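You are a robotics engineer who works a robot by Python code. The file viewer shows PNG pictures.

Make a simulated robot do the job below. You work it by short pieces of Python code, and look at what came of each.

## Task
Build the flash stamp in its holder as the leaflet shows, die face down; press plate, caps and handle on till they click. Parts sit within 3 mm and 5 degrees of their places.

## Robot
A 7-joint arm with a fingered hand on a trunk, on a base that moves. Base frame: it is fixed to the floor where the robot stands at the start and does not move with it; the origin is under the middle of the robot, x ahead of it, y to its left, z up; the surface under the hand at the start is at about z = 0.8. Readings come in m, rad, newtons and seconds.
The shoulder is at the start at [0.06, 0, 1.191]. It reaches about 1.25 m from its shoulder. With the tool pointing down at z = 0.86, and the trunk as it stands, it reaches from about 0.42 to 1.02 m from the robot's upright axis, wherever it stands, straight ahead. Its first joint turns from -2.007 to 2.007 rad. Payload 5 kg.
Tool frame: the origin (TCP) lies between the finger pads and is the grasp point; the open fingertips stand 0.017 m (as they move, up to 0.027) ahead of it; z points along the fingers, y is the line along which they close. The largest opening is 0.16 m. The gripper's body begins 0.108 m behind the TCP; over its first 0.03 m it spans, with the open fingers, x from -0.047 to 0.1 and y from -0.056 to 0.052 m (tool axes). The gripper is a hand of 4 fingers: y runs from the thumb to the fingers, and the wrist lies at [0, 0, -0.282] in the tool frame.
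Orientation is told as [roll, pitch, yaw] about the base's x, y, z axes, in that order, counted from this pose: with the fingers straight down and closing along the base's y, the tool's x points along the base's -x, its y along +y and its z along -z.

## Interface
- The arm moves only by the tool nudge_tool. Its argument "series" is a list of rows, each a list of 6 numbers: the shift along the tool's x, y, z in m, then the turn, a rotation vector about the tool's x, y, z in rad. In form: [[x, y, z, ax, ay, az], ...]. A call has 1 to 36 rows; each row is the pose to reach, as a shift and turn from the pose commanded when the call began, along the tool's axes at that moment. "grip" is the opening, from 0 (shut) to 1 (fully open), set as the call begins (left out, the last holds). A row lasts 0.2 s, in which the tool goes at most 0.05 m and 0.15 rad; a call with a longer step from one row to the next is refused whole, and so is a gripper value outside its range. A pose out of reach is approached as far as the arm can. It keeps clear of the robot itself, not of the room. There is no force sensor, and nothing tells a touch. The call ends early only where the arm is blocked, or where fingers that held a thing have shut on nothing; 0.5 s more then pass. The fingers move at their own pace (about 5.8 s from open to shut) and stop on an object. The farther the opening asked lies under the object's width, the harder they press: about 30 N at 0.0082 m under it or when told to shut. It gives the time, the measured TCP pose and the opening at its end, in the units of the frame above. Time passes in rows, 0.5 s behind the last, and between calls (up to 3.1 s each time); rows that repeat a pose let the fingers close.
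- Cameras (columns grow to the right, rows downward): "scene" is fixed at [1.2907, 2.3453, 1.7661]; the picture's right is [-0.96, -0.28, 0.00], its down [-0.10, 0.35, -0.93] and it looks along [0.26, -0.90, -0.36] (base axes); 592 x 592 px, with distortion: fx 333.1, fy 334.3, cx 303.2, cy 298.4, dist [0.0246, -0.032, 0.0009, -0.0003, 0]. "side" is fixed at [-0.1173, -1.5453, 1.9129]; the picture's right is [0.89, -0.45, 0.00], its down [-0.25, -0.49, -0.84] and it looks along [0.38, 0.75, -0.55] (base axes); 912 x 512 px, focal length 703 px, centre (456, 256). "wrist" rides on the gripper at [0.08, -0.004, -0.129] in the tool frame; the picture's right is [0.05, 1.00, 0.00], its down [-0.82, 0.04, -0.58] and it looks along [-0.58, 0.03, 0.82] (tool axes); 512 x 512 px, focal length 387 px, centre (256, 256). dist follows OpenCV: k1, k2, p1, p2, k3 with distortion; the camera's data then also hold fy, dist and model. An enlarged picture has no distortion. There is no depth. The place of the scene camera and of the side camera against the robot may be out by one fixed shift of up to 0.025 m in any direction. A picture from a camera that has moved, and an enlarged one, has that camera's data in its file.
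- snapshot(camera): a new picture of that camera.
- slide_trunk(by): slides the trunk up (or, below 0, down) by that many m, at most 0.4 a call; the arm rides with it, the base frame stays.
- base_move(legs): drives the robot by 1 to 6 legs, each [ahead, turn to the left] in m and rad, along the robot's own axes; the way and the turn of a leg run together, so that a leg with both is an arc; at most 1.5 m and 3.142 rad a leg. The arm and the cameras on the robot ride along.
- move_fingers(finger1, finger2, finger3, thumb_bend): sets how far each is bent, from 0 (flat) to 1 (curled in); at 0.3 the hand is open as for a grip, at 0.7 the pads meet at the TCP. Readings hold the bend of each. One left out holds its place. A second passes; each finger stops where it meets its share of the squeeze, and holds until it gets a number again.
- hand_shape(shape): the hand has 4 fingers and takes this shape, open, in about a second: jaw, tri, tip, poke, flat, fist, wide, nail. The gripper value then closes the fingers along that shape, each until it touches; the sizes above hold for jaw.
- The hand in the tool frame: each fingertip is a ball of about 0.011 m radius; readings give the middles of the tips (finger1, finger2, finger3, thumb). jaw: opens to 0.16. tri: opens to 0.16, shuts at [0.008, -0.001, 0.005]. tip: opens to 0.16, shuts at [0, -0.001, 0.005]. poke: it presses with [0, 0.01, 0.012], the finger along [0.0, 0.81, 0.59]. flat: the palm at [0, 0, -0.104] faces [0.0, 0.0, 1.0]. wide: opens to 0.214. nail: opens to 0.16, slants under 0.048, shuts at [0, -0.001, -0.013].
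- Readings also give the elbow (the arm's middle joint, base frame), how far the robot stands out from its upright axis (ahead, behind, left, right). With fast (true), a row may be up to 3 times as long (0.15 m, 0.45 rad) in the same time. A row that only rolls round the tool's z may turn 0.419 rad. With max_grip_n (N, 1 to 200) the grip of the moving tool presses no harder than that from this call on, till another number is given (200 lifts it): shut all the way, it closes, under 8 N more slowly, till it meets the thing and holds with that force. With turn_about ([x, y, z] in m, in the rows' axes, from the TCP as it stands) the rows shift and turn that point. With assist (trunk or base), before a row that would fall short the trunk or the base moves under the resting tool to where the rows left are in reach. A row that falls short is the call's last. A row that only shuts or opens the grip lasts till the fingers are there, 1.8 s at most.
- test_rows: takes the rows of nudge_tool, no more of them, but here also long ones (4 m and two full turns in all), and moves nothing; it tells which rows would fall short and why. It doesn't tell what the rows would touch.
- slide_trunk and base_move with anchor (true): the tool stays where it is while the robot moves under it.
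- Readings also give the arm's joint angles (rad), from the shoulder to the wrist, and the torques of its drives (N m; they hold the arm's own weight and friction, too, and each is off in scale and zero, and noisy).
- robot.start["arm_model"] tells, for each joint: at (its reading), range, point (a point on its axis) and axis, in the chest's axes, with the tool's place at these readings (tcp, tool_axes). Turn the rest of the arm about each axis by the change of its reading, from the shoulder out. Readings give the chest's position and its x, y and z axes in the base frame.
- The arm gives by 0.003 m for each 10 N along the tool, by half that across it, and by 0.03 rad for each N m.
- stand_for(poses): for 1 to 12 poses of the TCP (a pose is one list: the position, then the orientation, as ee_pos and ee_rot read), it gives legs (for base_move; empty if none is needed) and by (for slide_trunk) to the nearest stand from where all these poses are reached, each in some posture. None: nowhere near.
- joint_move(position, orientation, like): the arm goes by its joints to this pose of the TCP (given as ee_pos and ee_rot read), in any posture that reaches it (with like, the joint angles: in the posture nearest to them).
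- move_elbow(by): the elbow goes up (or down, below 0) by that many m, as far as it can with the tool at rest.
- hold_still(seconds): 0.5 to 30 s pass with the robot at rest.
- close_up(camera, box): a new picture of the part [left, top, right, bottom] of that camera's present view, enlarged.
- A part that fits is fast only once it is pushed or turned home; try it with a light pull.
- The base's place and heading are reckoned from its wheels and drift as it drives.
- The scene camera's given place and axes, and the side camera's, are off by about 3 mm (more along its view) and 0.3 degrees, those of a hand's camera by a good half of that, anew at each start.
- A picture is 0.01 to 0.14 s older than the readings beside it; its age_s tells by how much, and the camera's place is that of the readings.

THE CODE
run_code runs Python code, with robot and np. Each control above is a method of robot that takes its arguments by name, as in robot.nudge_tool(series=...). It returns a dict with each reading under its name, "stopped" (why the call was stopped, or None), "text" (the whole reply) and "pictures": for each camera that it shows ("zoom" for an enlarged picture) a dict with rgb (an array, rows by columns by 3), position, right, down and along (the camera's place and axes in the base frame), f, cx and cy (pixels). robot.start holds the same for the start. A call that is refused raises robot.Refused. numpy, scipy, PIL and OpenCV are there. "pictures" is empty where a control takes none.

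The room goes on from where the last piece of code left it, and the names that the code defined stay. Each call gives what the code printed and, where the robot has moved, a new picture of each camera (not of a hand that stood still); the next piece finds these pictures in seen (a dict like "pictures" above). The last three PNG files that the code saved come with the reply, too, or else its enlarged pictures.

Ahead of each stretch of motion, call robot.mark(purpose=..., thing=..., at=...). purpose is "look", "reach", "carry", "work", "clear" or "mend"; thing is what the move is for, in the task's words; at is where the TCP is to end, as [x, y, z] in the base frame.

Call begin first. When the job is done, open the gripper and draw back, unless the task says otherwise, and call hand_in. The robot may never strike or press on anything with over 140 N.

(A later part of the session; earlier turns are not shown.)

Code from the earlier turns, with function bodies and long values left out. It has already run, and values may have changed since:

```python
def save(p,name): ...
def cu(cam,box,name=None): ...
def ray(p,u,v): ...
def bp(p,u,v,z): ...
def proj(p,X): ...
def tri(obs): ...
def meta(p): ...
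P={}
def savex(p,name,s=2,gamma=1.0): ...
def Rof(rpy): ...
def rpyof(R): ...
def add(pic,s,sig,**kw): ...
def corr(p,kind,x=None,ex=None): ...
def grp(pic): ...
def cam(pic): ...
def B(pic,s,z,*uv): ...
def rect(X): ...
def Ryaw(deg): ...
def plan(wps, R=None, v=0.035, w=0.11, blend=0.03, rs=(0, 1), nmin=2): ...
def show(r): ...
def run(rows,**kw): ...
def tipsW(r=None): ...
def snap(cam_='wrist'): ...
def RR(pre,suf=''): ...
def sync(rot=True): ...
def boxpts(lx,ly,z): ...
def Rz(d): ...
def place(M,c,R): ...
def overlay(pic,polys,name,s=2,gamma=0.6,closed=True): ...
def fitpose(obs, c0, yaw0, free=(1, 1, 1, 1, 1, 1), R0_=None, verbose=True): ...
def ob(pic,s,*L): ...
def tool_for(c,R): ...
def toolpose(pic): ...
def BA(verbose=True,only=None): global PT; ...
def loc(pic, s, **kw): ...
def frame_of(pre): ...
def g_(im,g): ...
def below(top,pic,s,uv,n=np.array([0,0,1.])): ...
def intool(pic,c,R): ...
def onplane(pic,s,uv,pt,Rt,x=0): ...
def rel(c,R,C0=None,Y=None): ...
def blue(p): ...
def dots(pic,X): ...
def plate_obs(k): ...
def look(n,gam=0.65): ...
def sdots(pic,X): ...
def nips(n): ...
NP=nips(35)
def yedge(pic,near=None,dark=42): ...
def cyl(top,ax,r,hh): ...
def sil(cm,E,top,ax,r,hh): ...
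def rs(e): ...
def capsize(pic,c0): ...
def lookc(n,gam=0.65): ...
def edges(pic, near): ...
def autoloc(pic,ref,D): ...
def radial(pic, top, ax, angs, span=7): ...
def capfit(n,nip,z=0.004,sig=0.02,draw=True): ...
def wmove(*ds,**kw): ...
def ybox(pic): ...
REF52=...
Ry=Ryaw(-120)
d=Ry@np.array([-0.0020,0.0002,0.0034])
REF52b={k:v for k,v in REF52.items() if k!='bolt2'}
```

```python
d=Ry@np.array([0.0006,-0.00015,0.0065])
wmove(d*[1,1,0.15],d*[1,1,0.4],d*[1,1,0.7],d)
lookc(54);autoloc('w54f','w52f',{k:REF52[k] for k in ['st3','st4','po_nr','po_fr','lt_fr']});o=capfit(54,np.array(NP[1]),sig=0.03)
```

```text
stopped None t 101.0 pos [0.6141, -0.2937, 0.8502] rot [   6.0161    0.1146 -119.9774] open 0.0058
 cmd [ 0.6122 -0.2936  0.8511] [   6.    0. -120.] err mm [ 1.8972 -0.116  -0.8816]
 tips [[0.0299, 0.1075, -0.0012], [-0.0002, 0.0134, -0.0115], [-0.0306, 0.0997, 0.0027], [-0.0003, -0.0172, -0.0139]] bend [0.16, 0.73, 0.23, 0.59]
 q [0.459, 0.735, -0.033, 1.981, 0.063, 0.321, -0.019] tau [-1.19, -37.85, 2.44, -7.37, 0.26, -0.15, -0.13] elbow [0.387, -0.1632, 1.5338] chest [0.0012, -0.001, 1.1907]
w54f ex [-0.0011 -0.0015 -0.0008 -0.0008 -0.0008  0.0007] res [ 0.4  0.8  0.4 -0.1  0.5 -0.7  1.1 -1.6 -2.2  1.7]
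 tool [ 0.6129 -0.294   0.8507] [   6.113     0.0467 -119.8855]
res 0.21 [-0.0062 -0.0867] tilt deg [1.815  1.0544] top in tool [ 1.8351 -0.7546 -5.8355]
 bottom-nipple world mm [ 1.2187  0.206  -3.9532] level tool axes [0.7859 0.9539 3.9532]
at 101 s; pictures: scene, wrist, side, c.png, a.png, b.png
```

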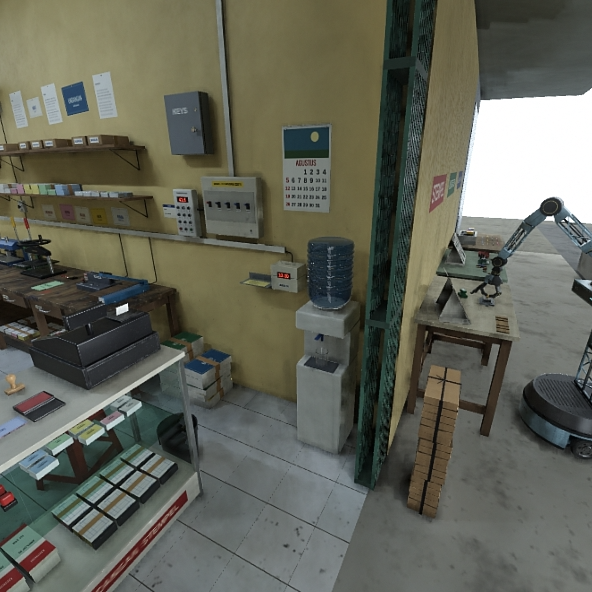

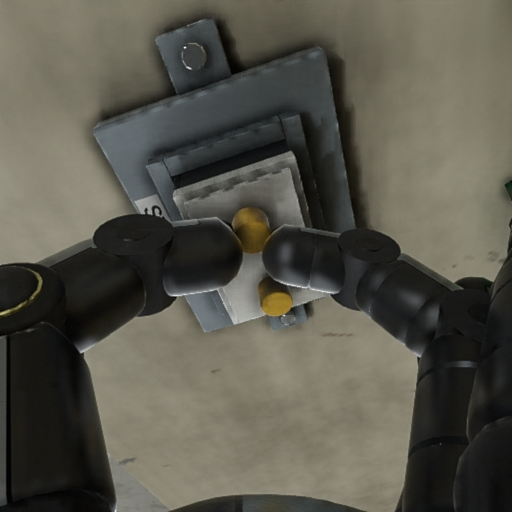

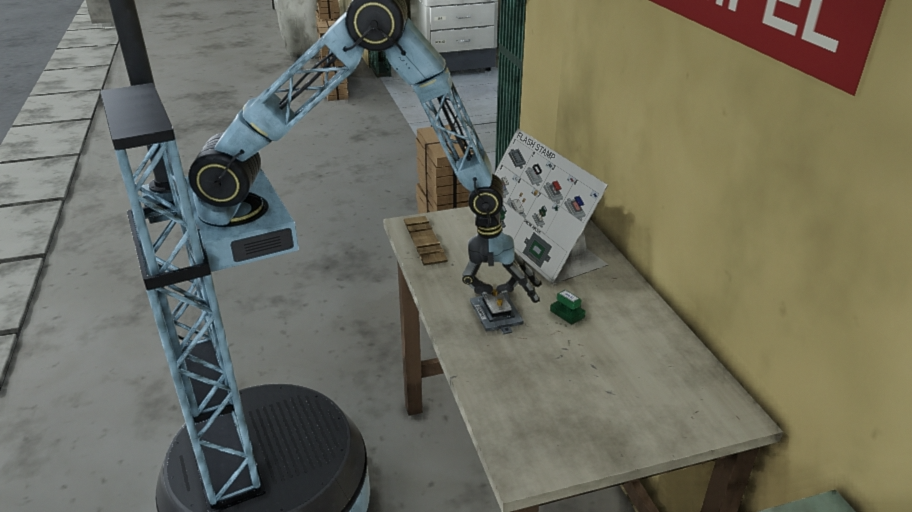

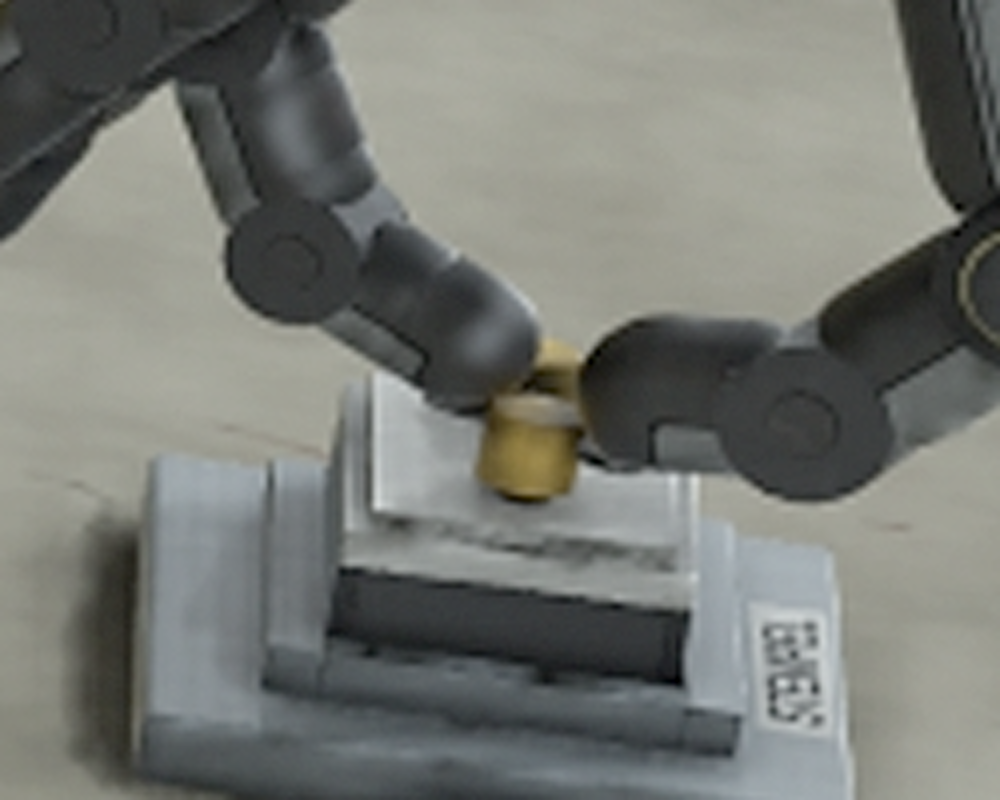

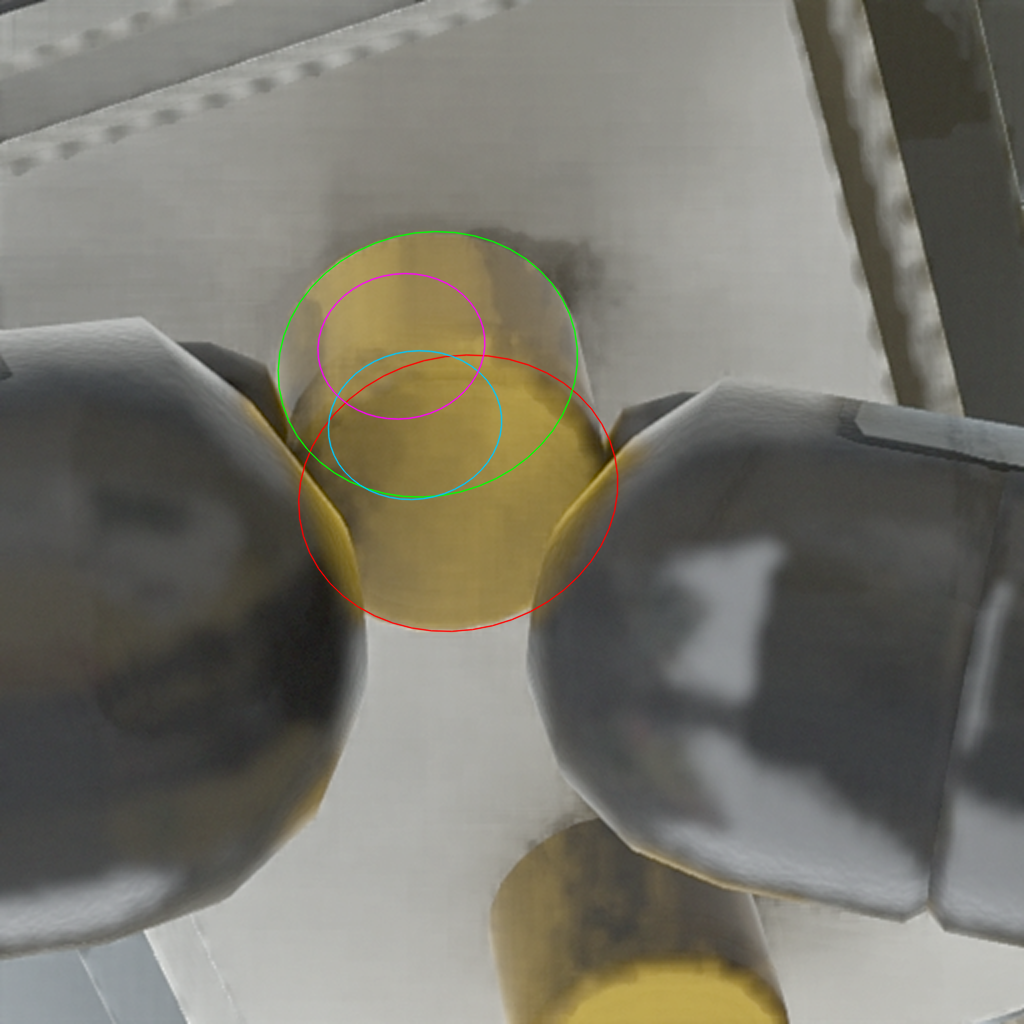

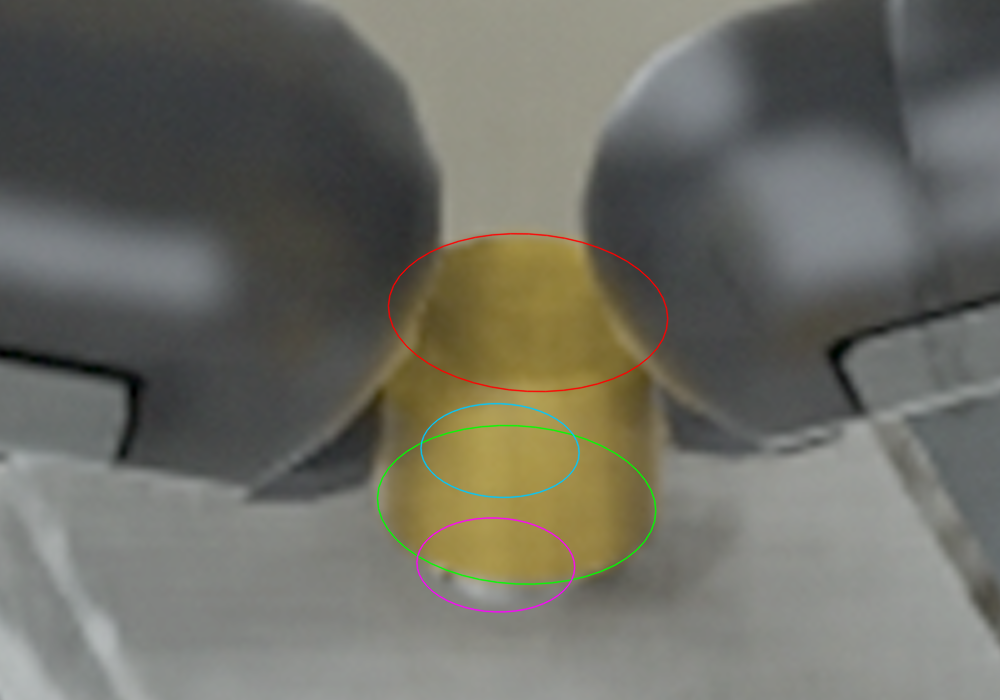

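```python
robot.mark(purpose='work',thing='second cap',at=[0.6116,-0.2937,0.8483])
d=np.array([-0.0006,-0.0001,-0.0098])
wmove(d*[1,1,0.2],d*[1,1,0.4],d*[1,1,0.6],d*[1,1,0.8],d,d,grip=0,max_grip_n=12)
lookc(55);autoloc('w55f','w52f',{k:REF52[k] for k in ['st3','st4','po_nr','po_fr']});o=capfit(55,np.array(NP[1]),sig=0.03)
savex(P['s55t'],'c.png',1.5,0.65)
```

```text
stopped None t 102.2 pos [0.6117, -0.294, 0.8484] rot [   6.1879    0.     -119.8628] open 0.0062
 cmd [ 0.6116 -0.2937  0.8413] [   6.    0. -120.] err mm [ 0.0972 -0.316   7.1184]
 tips [[0.0301, 0.1052, 0.0005], [-0.0002, 0.0134, -0.0115], [-0.0303, 0.0952, 0.0039], [-0.0003, -0.0172, -0.0139]] bend [0.16, 0.73, 0.27, 0.59]
 q [0.464, 0.74, -0.031, 1.984, 0.063, 0.309, -0.023] tau [0.76, -29.92, 0.85, -3.89, 0.1, 0.11, -0.13] elbow [0.3896, -0.1648, 1.5323] chest [0.0002, 0.0004, 1.1921]
w55f ex [-0.0004  0.0003  0.0021 -0.0004  0.0011  0.0008] res [-0.1  0.7 -0.1  0.  -0.2  0.1  0.3 -0.6]
 tool [ 0.612  -0.2936  0.8473] [   6.2442    0.1528 -119.8824]
res 0.16 [0.2272 0.0336] tilt deg [1.6573 0.3366] top in tool [ 1.5363 -0.5074 -5.7439]
 bottom-nipple world mm [ 0.3191  0.3503 -7.3614] level tool axes [0.4627 0.1022 7.3614]
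at 102 s; pictures: scene, wrist, side, a.png, b.png, c.png
```

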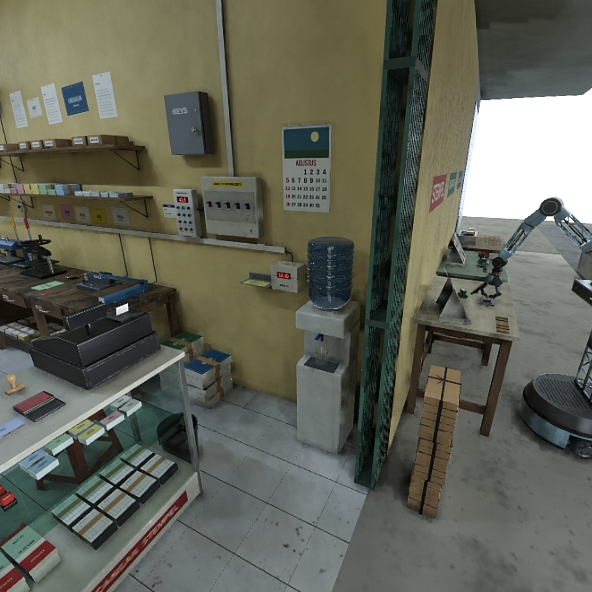

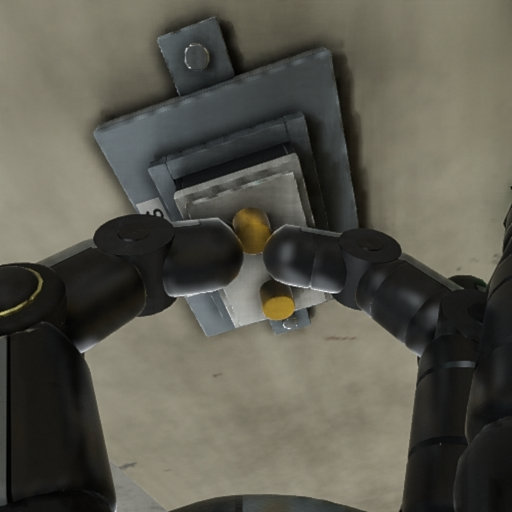

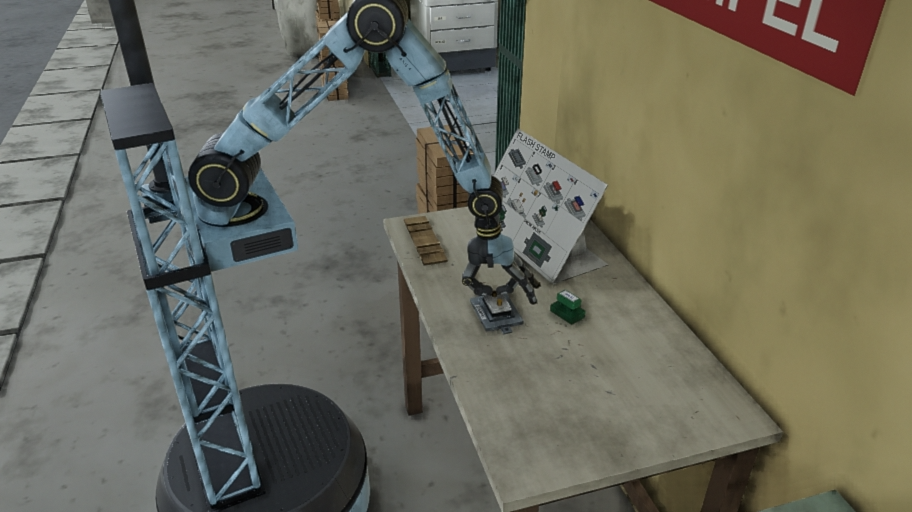

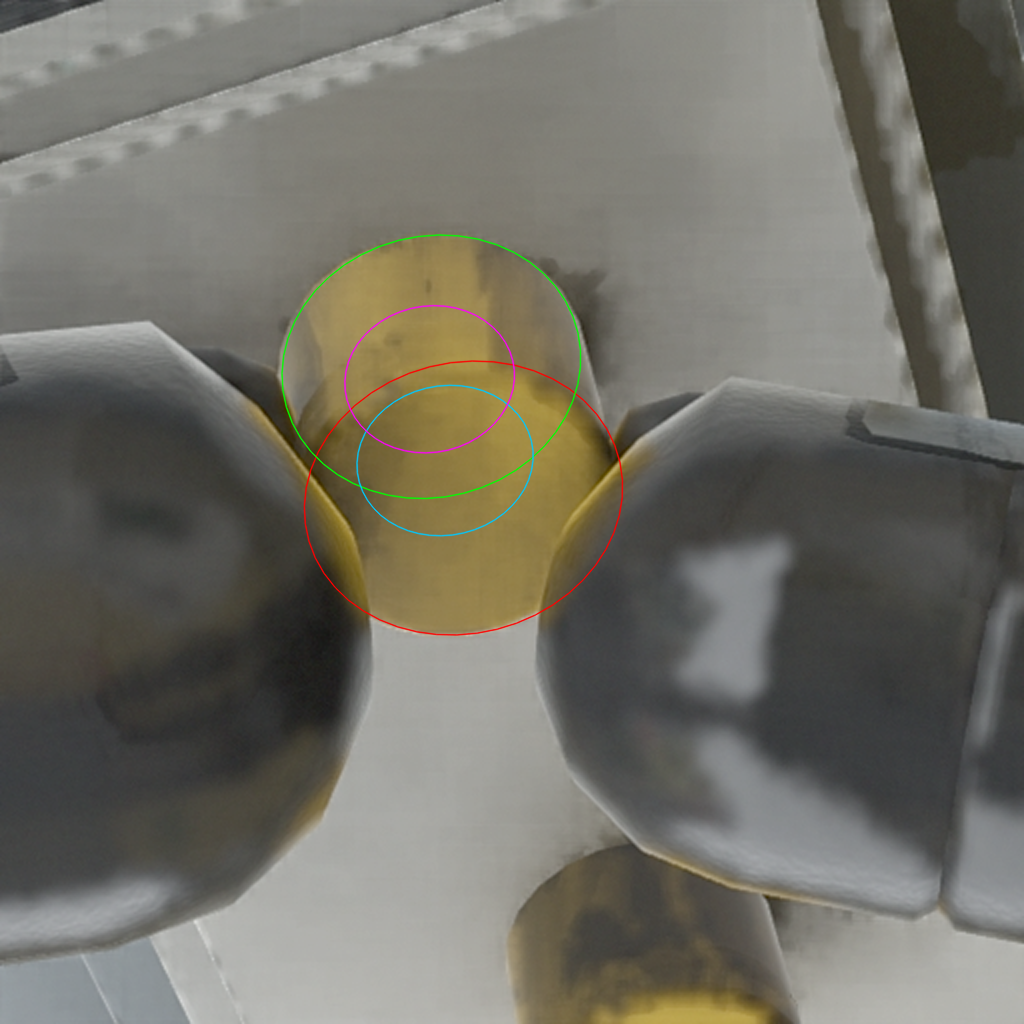

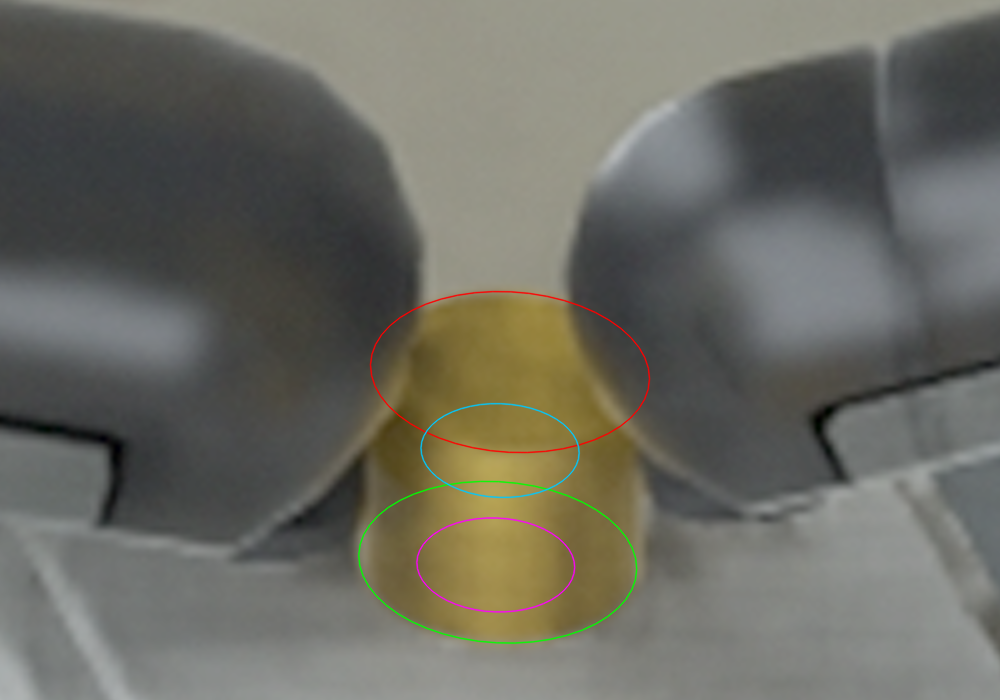

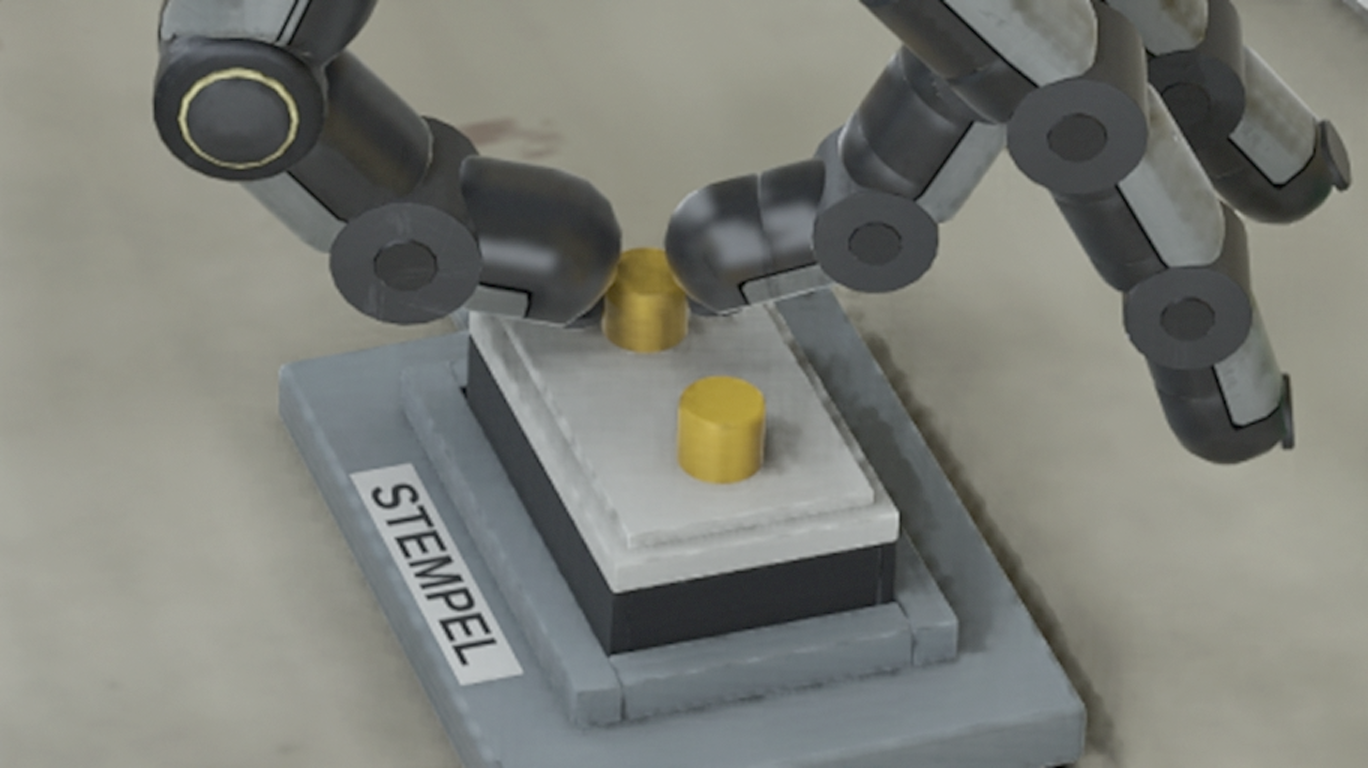

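```python
robot.mark(purpose='work',thing='second cap',at=[0.6116,-0.2937,0.8530])
d=np.array([0,0,0.012])
wmove(d*0.3,d*0.6,d*0.8,d)
lookc(56)
a=g_(P['s55t']['rgb'],0.65)[100:500,250:680];b=g_(P['s56t']['rgb'],0.65)[100:500,250:680]
savex(np.hstack([a,b]),'b.png',2,1)
a=g_(P['c55t']['rgb'],0.65)[190:350,200:400];b=g_(P['c56t']['rgb'],0.65)[190:350,200:400]
savex(np.hstack([a,b]),'c.png',4,1)
```

```text
stopped None t 103.3 pos [0.6113, -0.294, 0.8535] rot [   6.0734    0.1146 -120.0347] open 0.0041
 cmd [ 0.6116 -0.2937  0.8533] [   6.    0. -120.] err mm [-0.3028 -0.316   0.2184]
 tips [[0.0301, 0.1052, 0.0005], [-0.0001, 0.0135, -0.0105], [-0.0303, 0.0952, 0.0039], [-0.0002, -0.0169, -0.0131]] bend [0.16, 0.73, 0.27, 0.59]
 q [0.461, 0.731, -0.033, 1.984, 0.063, 0.321, -0.021] tau [-0.77, -38.56, 2.13, -7.13, 0.06, -0.02, 0.03] elbow [0.3856, -0.1649, 1.5333] chest [0.0007, 0.0001, 1.1918]
at 103 s; pictures: scene, wrist, side, a.png, b.png, c.png
```

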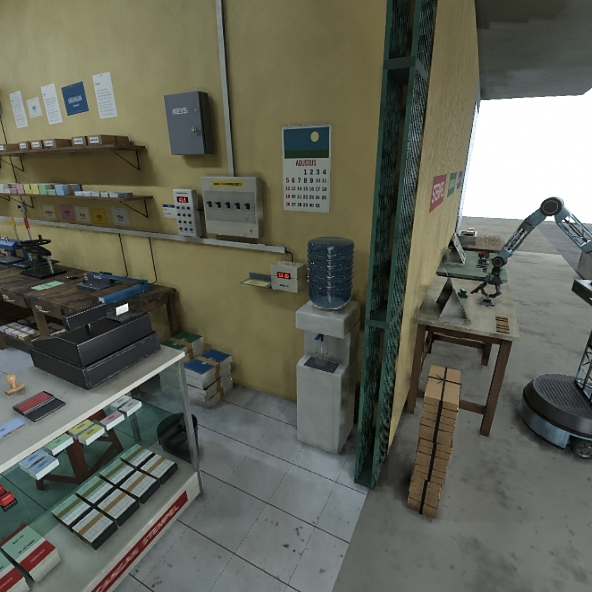

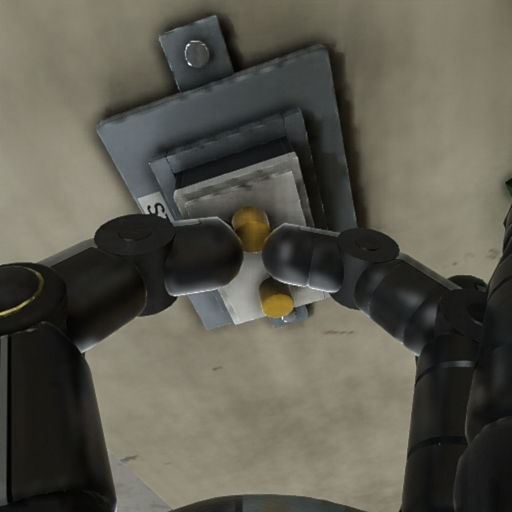

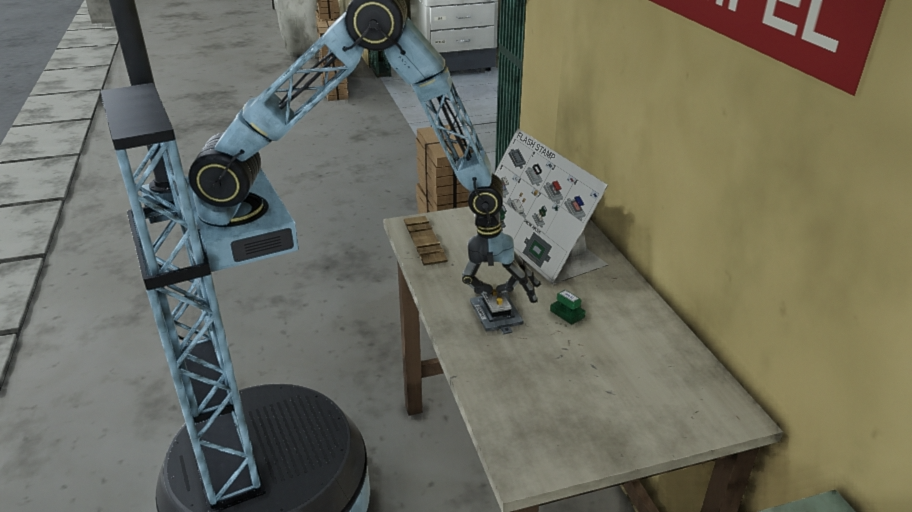

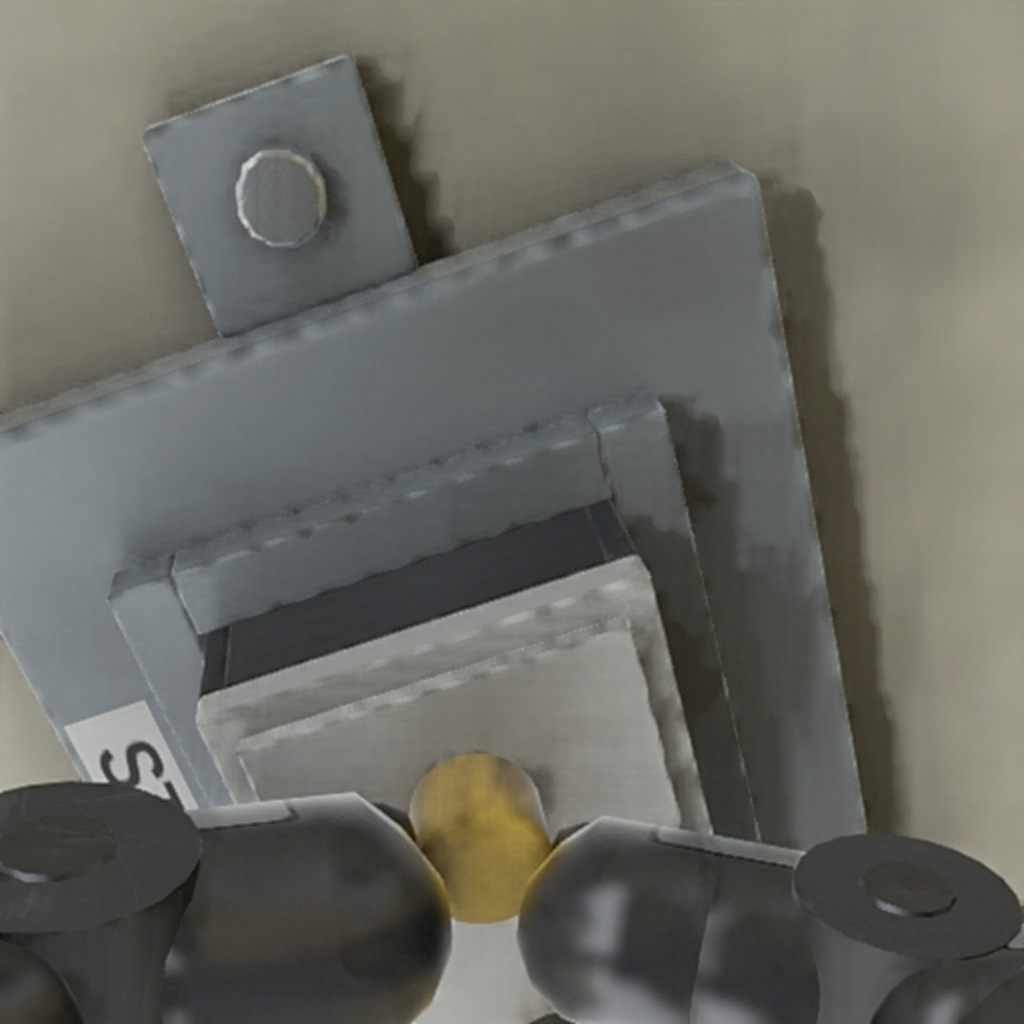

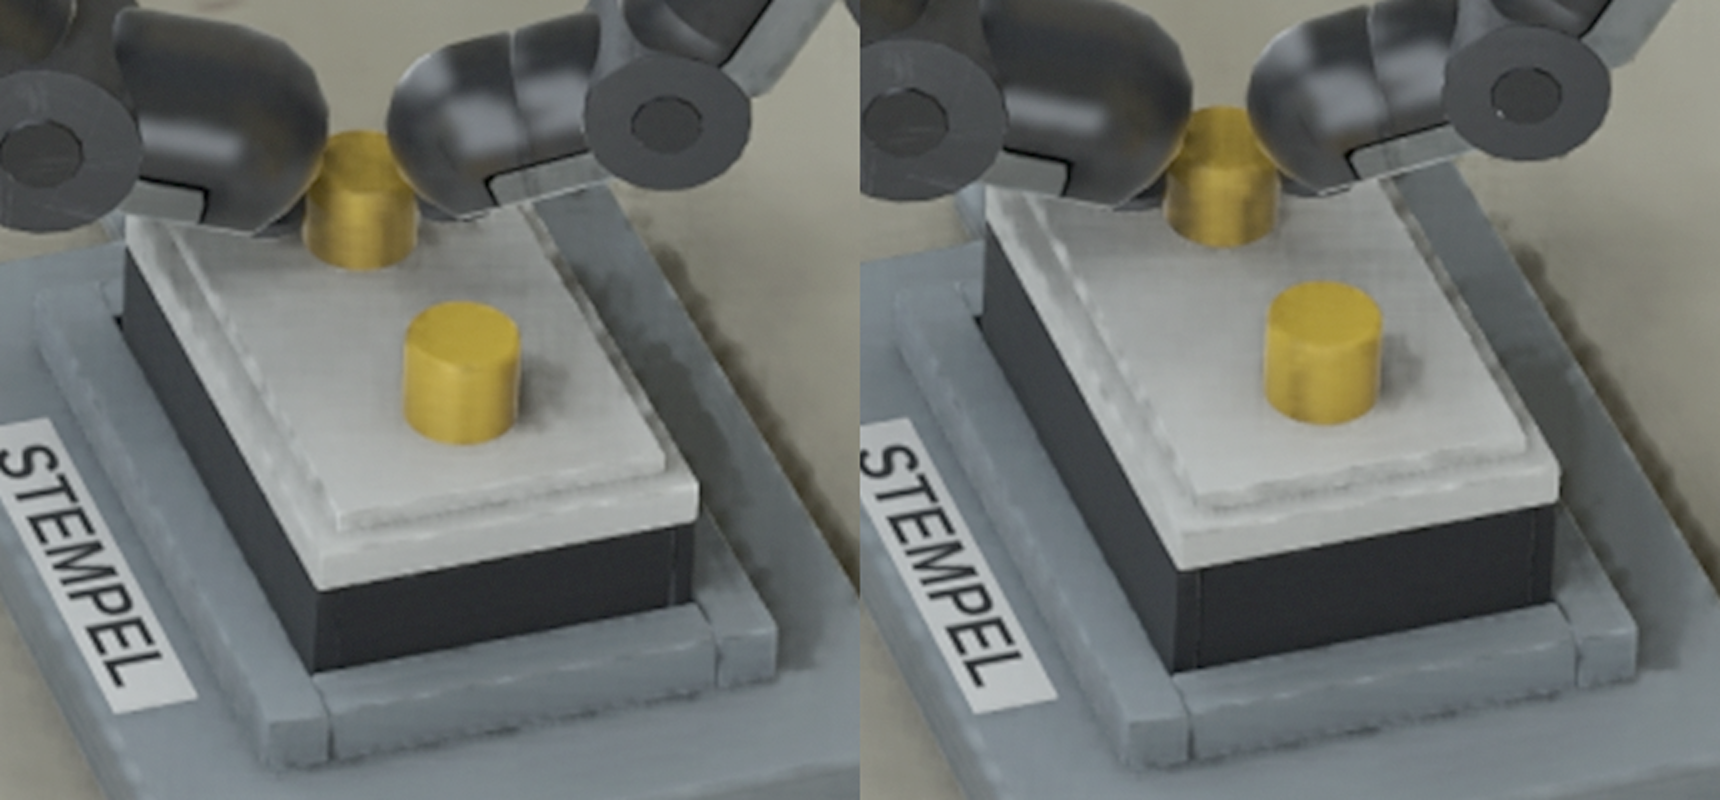

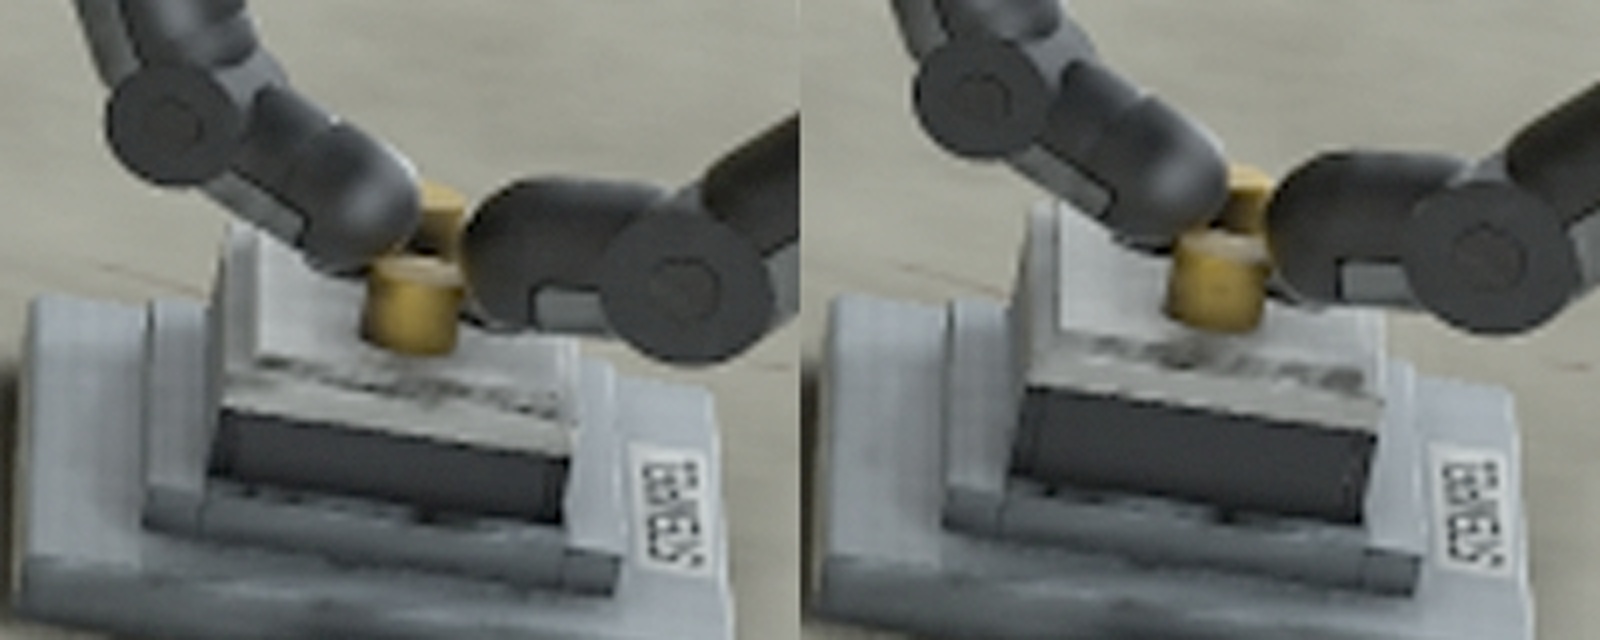

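```python
robot.mark(purpose='work',thing='second cap',at=[0.6114,-0.2937,0.8488])
d=np.array([-0.0002,0,-0.0045])
wmove(d*0.5,d)
P['s57t']=cu('side',[452,274,542,325])
robot.mark(purpose='clear',thing='second cap',at=[0.6114,-0.2937,0.889])
wmove([0,0,0],[0,0,0],[0,0,0.001],[0,0,0.006],[0,0,0.016],[0,0,0.029],[0,0,0.040],grip=0.02/0.16)
lookc(58)
a=g_(P['s52t']['rgb'],0.65)[100:500,250:680];b=g_(P['s58t']['rgb'],0.65)[100:500,250:680]
savex(np.hstack([a,b]),'b.png',2,1)
P['s58h']=cu('side',[525,280,615,331]);savex(P['s58h'],'c.png',1.5,0.65)
```

```text
stopped None t 104.1 pos [0.6109, -0.2939, 0.8487] rot [   6.0734    0.1146 -119.9201] open 0.0041
 cmd [ 0.6114 -0.2937  0.8488] [   6.    0. -120.] err mm [-0.5028 -0.216  -0.0816]
 tips [[0.0301, 0.1052, 0.0005], [-0.0001, 0.0135, -0.0105], [-0.0303, 0.0952, 0.0039], [-0.0002, -0.0169, -0.0131]] bend [0.16, 0.73, 0.27, 0.59]
 q [0.463, 0.738, -0.033, 1.984, 0.063, 0.314, -0.021] tau [-0.59, -37.67, 1.73, -6.69, 0.14, 0.01, -0.1] elbow [0.3876, -0.1658, 1.5318] chest [-0.0002, -0.0004, 1.191]
stopped None t 107.0 pos [0.6121, -0.2933, 0.8883] rot [   6.0734    0.1146 -119.9201] open 0.0194
 cmd [ 0.6114 -0.2937  0.8888] [   6.    0. -120.] err mm [ 0.6972  0.384  -0.4816]
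 tips [[0.0302, 0.1216, -0.011], [0.0003, 0.0206, -0.0118], [-0.0304, 0.1252, -0.0154], [-0.0003, -0.0229, -0.0126]] bend [0.04, 0.71, 0.01, 0.56]
 q [0.457, 0.667, -0.04, 1.993, 0.059, 0.375, -0.019] tau [-0.1, -36.28, 1.44, -8.23, 0.15, 0.09, -0.05] elbow [0.3671, -0.1544, 1.5548] chest [0.0, -0.0004, 1.1909]
at 107 s; pictures: scene, wrist, side, a.png, b.png, c.png
```

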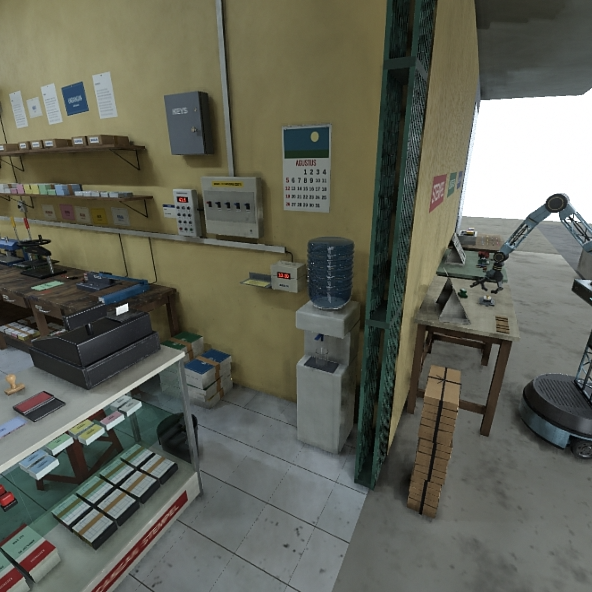

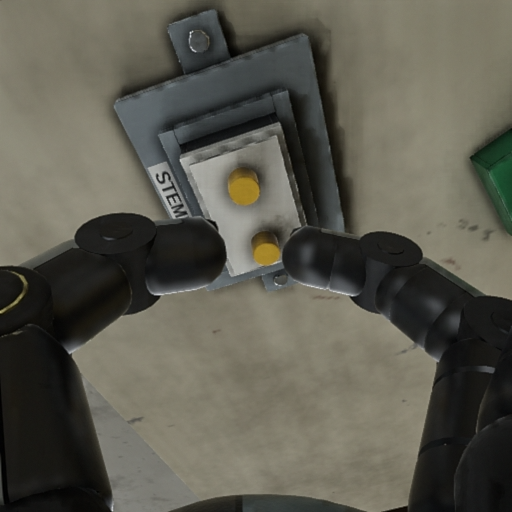

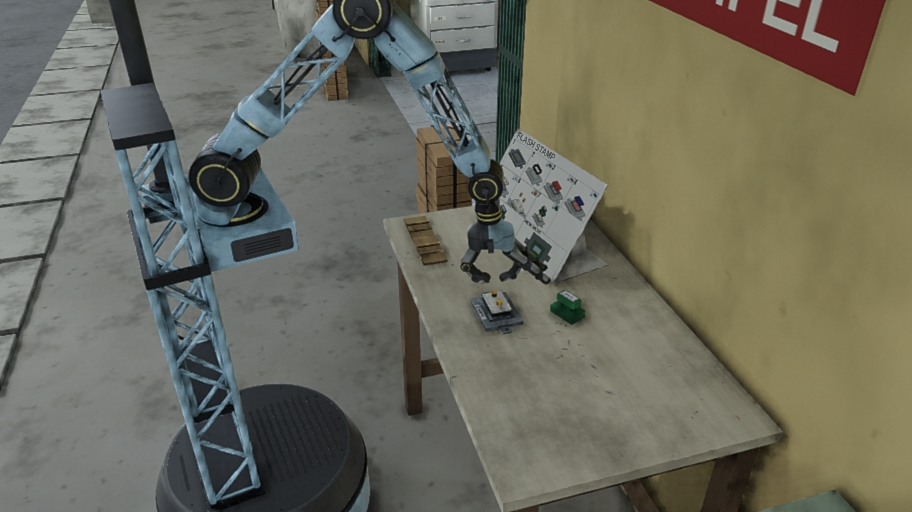

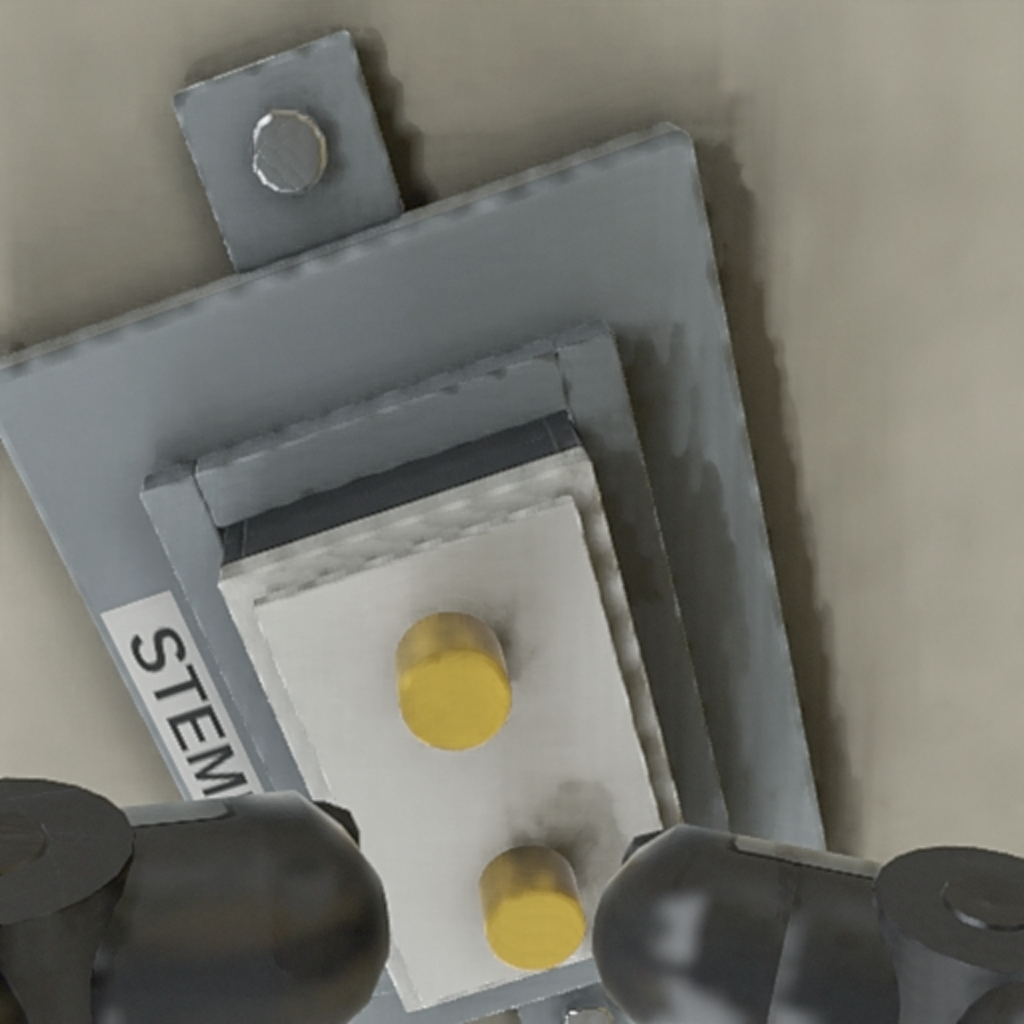

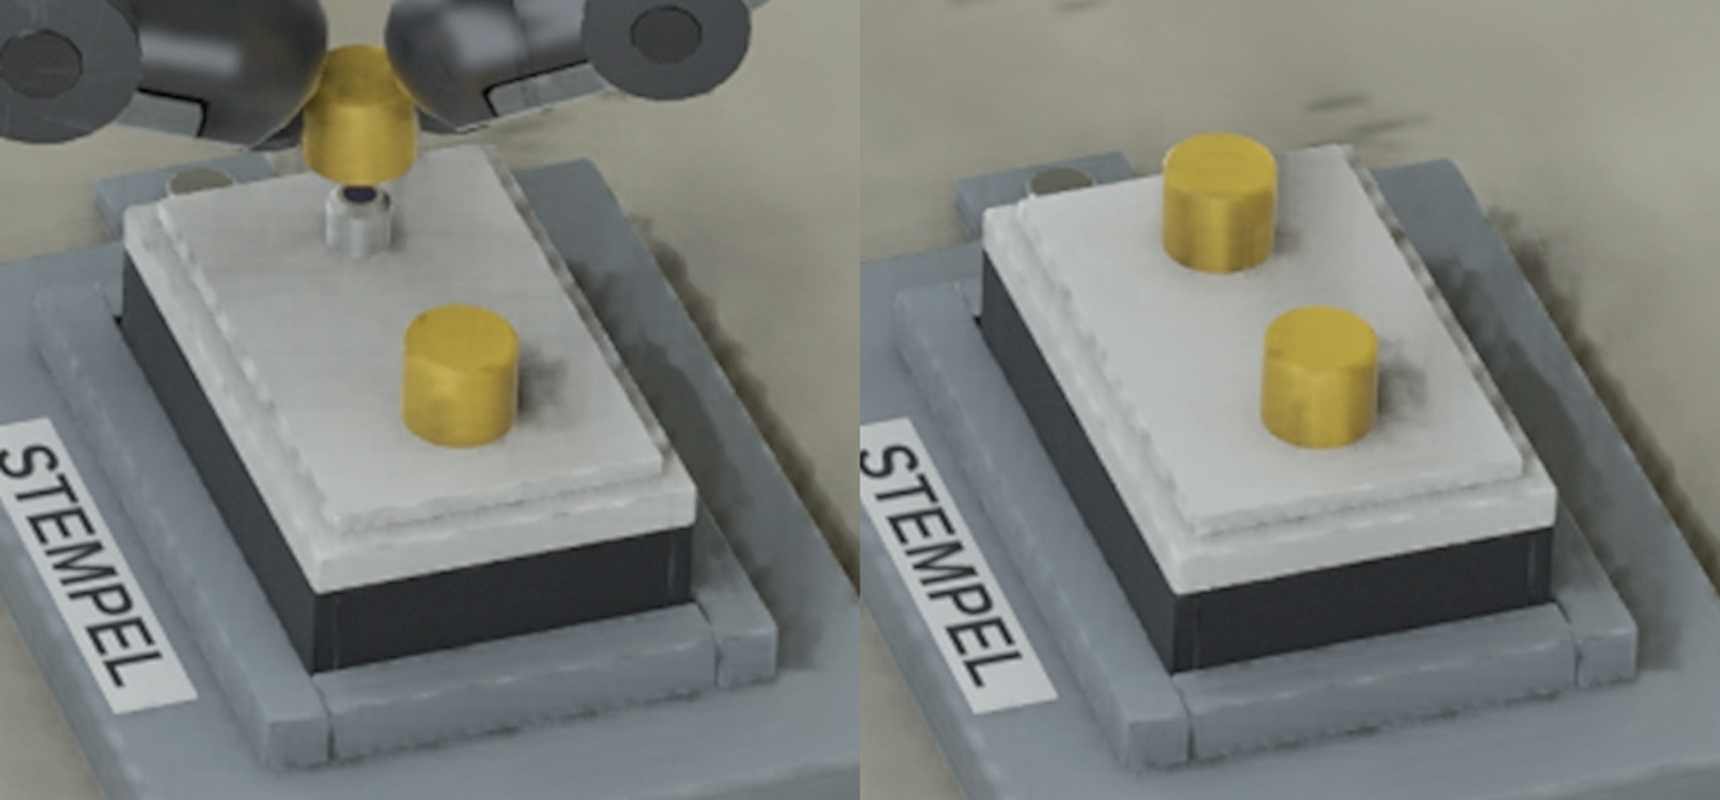

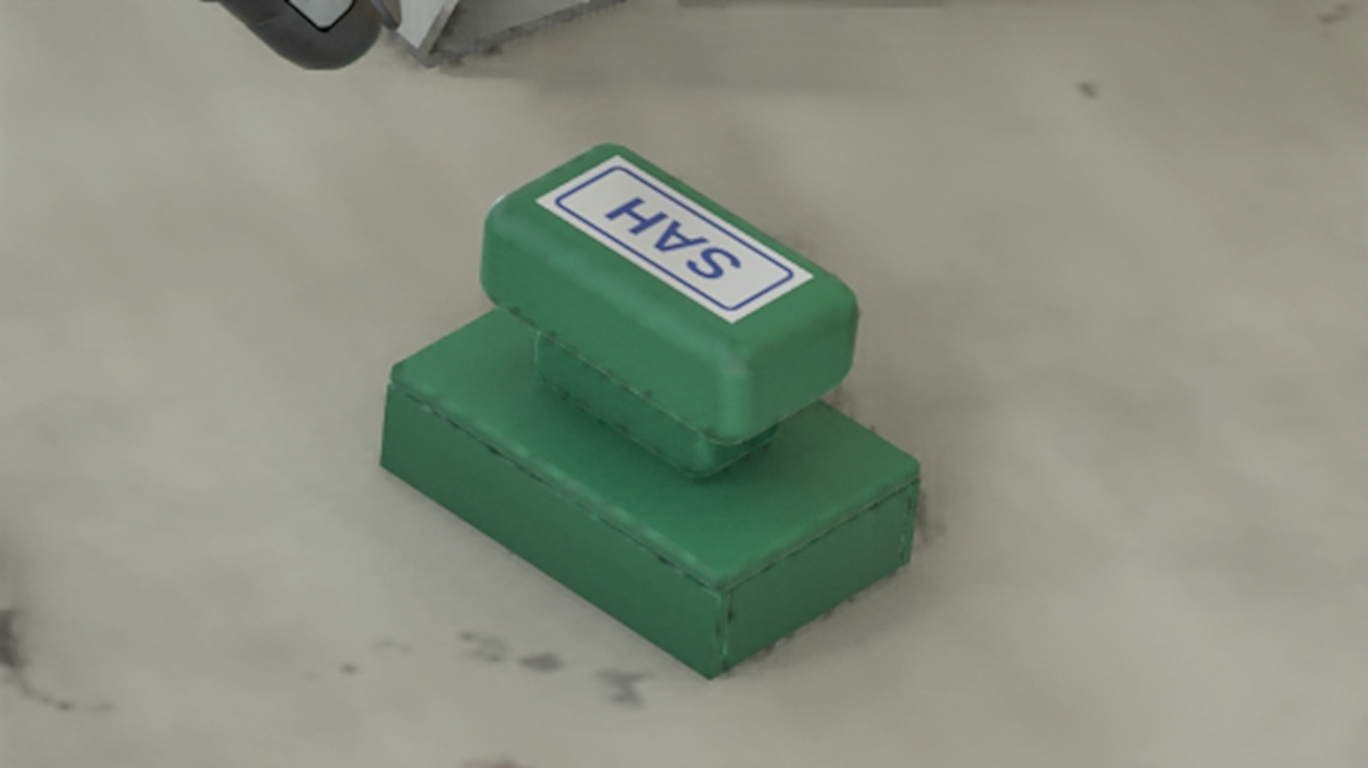

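```python
print(list(P))
p=cu('side',[480,190,600,275]);savex(p,'a.png',2,0.8)
p=cu('side',[515,222,565,272]);savex(p,'b.png',2,0.8)
```

```text
['w0', 'w0f', 'w0h', 'w0g', 's0f', 's0h', 's0g', 's0t', 'c0t', 's0l', 'c0a', 'c0b', 's0r', 'w0c', 's0c', 'w1', 'w1f', 's1r', 's1t', 's2t', 'w2f', 'w3f', 's3t', 'c3t', 'w4f', 's4t', 'w5f', 's5t', 'c5t', 'w6f', 's6t', 'w7', 'w7d', 's7t', 'c7t', 'w7a', 'w7b', 's7n', 'c7n', 'w8d', 's8t', 'w9d', 's9t', 'w10d', 's10t', 'c10n', 'w11f', 's11t', 'w12f', 's12t', 'c12t', 'w13f', 's13t', 'c13t', 'w13a', 'w13b', 's13n', 'w14f', 's14n', 'c14t', 'w15f', 's15n', 's15r', 'c15r', 'w16d', 's16t', 'w17d', 's17t', 'c17n', 'w18d', 'w19f', 's19t', 'w20f', 's20n', 'w21f', 's21n', 'c21t', 'w22f', 'w23f', 's23n', 's23r', 's23l', 's0', 'w24d', 's24t', 'w25d', 's26t', 'w26d', 's27t', 'w27d', 'w28d', 'w29f', 's29t', 'c29t', 'w30f', 's30t', 'c30t', 'w31f', 's31t', 'c31t', 's31n', 'w31a', 'w31b', 'w32f', 's32t', 'c32t', 'w33f', 's33t', 'c33t', 's33n', 'w34f', 's34t', 'c34t', 's34n', 'w35f', 's35t', 'w36c', 's36c', 'c36c', 'w37c', 's37c', 'c37c', 'w38c', 's38c', 'c38c', 'w39c', 'w40f', 'w40c', 's40t', 'c40t', 'w41f', 'w41c', 's41t', 'c41t', 'w42f', 'w42c', 's42t', 'c42t', 'w43f', 'w43c', 's43t', 'c43t', 's43n', 's44n', 'w44f', 'w44c', 's44t', 'c44t', 's45n', 'w45f', 'w45c', 's45t', 'c45t', 'w46f', 'w46c', 's46t', 'c46t', 's46c', 'w47c', 's47c', 'c47c', 'w48c', 'w49c', 'w50c', 'w51c', 'w52f', 'w52c', 's52t', 'c52t', 'w53f', 'w53c', 's53t', 'c53t', 'w54f', 'w54c', 's54t', 'c54t', 'w55f', 'w55c', 's55t', 'c55t', 'w56f', 'w56c', 's56t', 'c56t', 's57t', 'w58f', 'w58c', 's58t', 'c58t', 's58h']
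at 107 s; pictures: a.png, b.png
```

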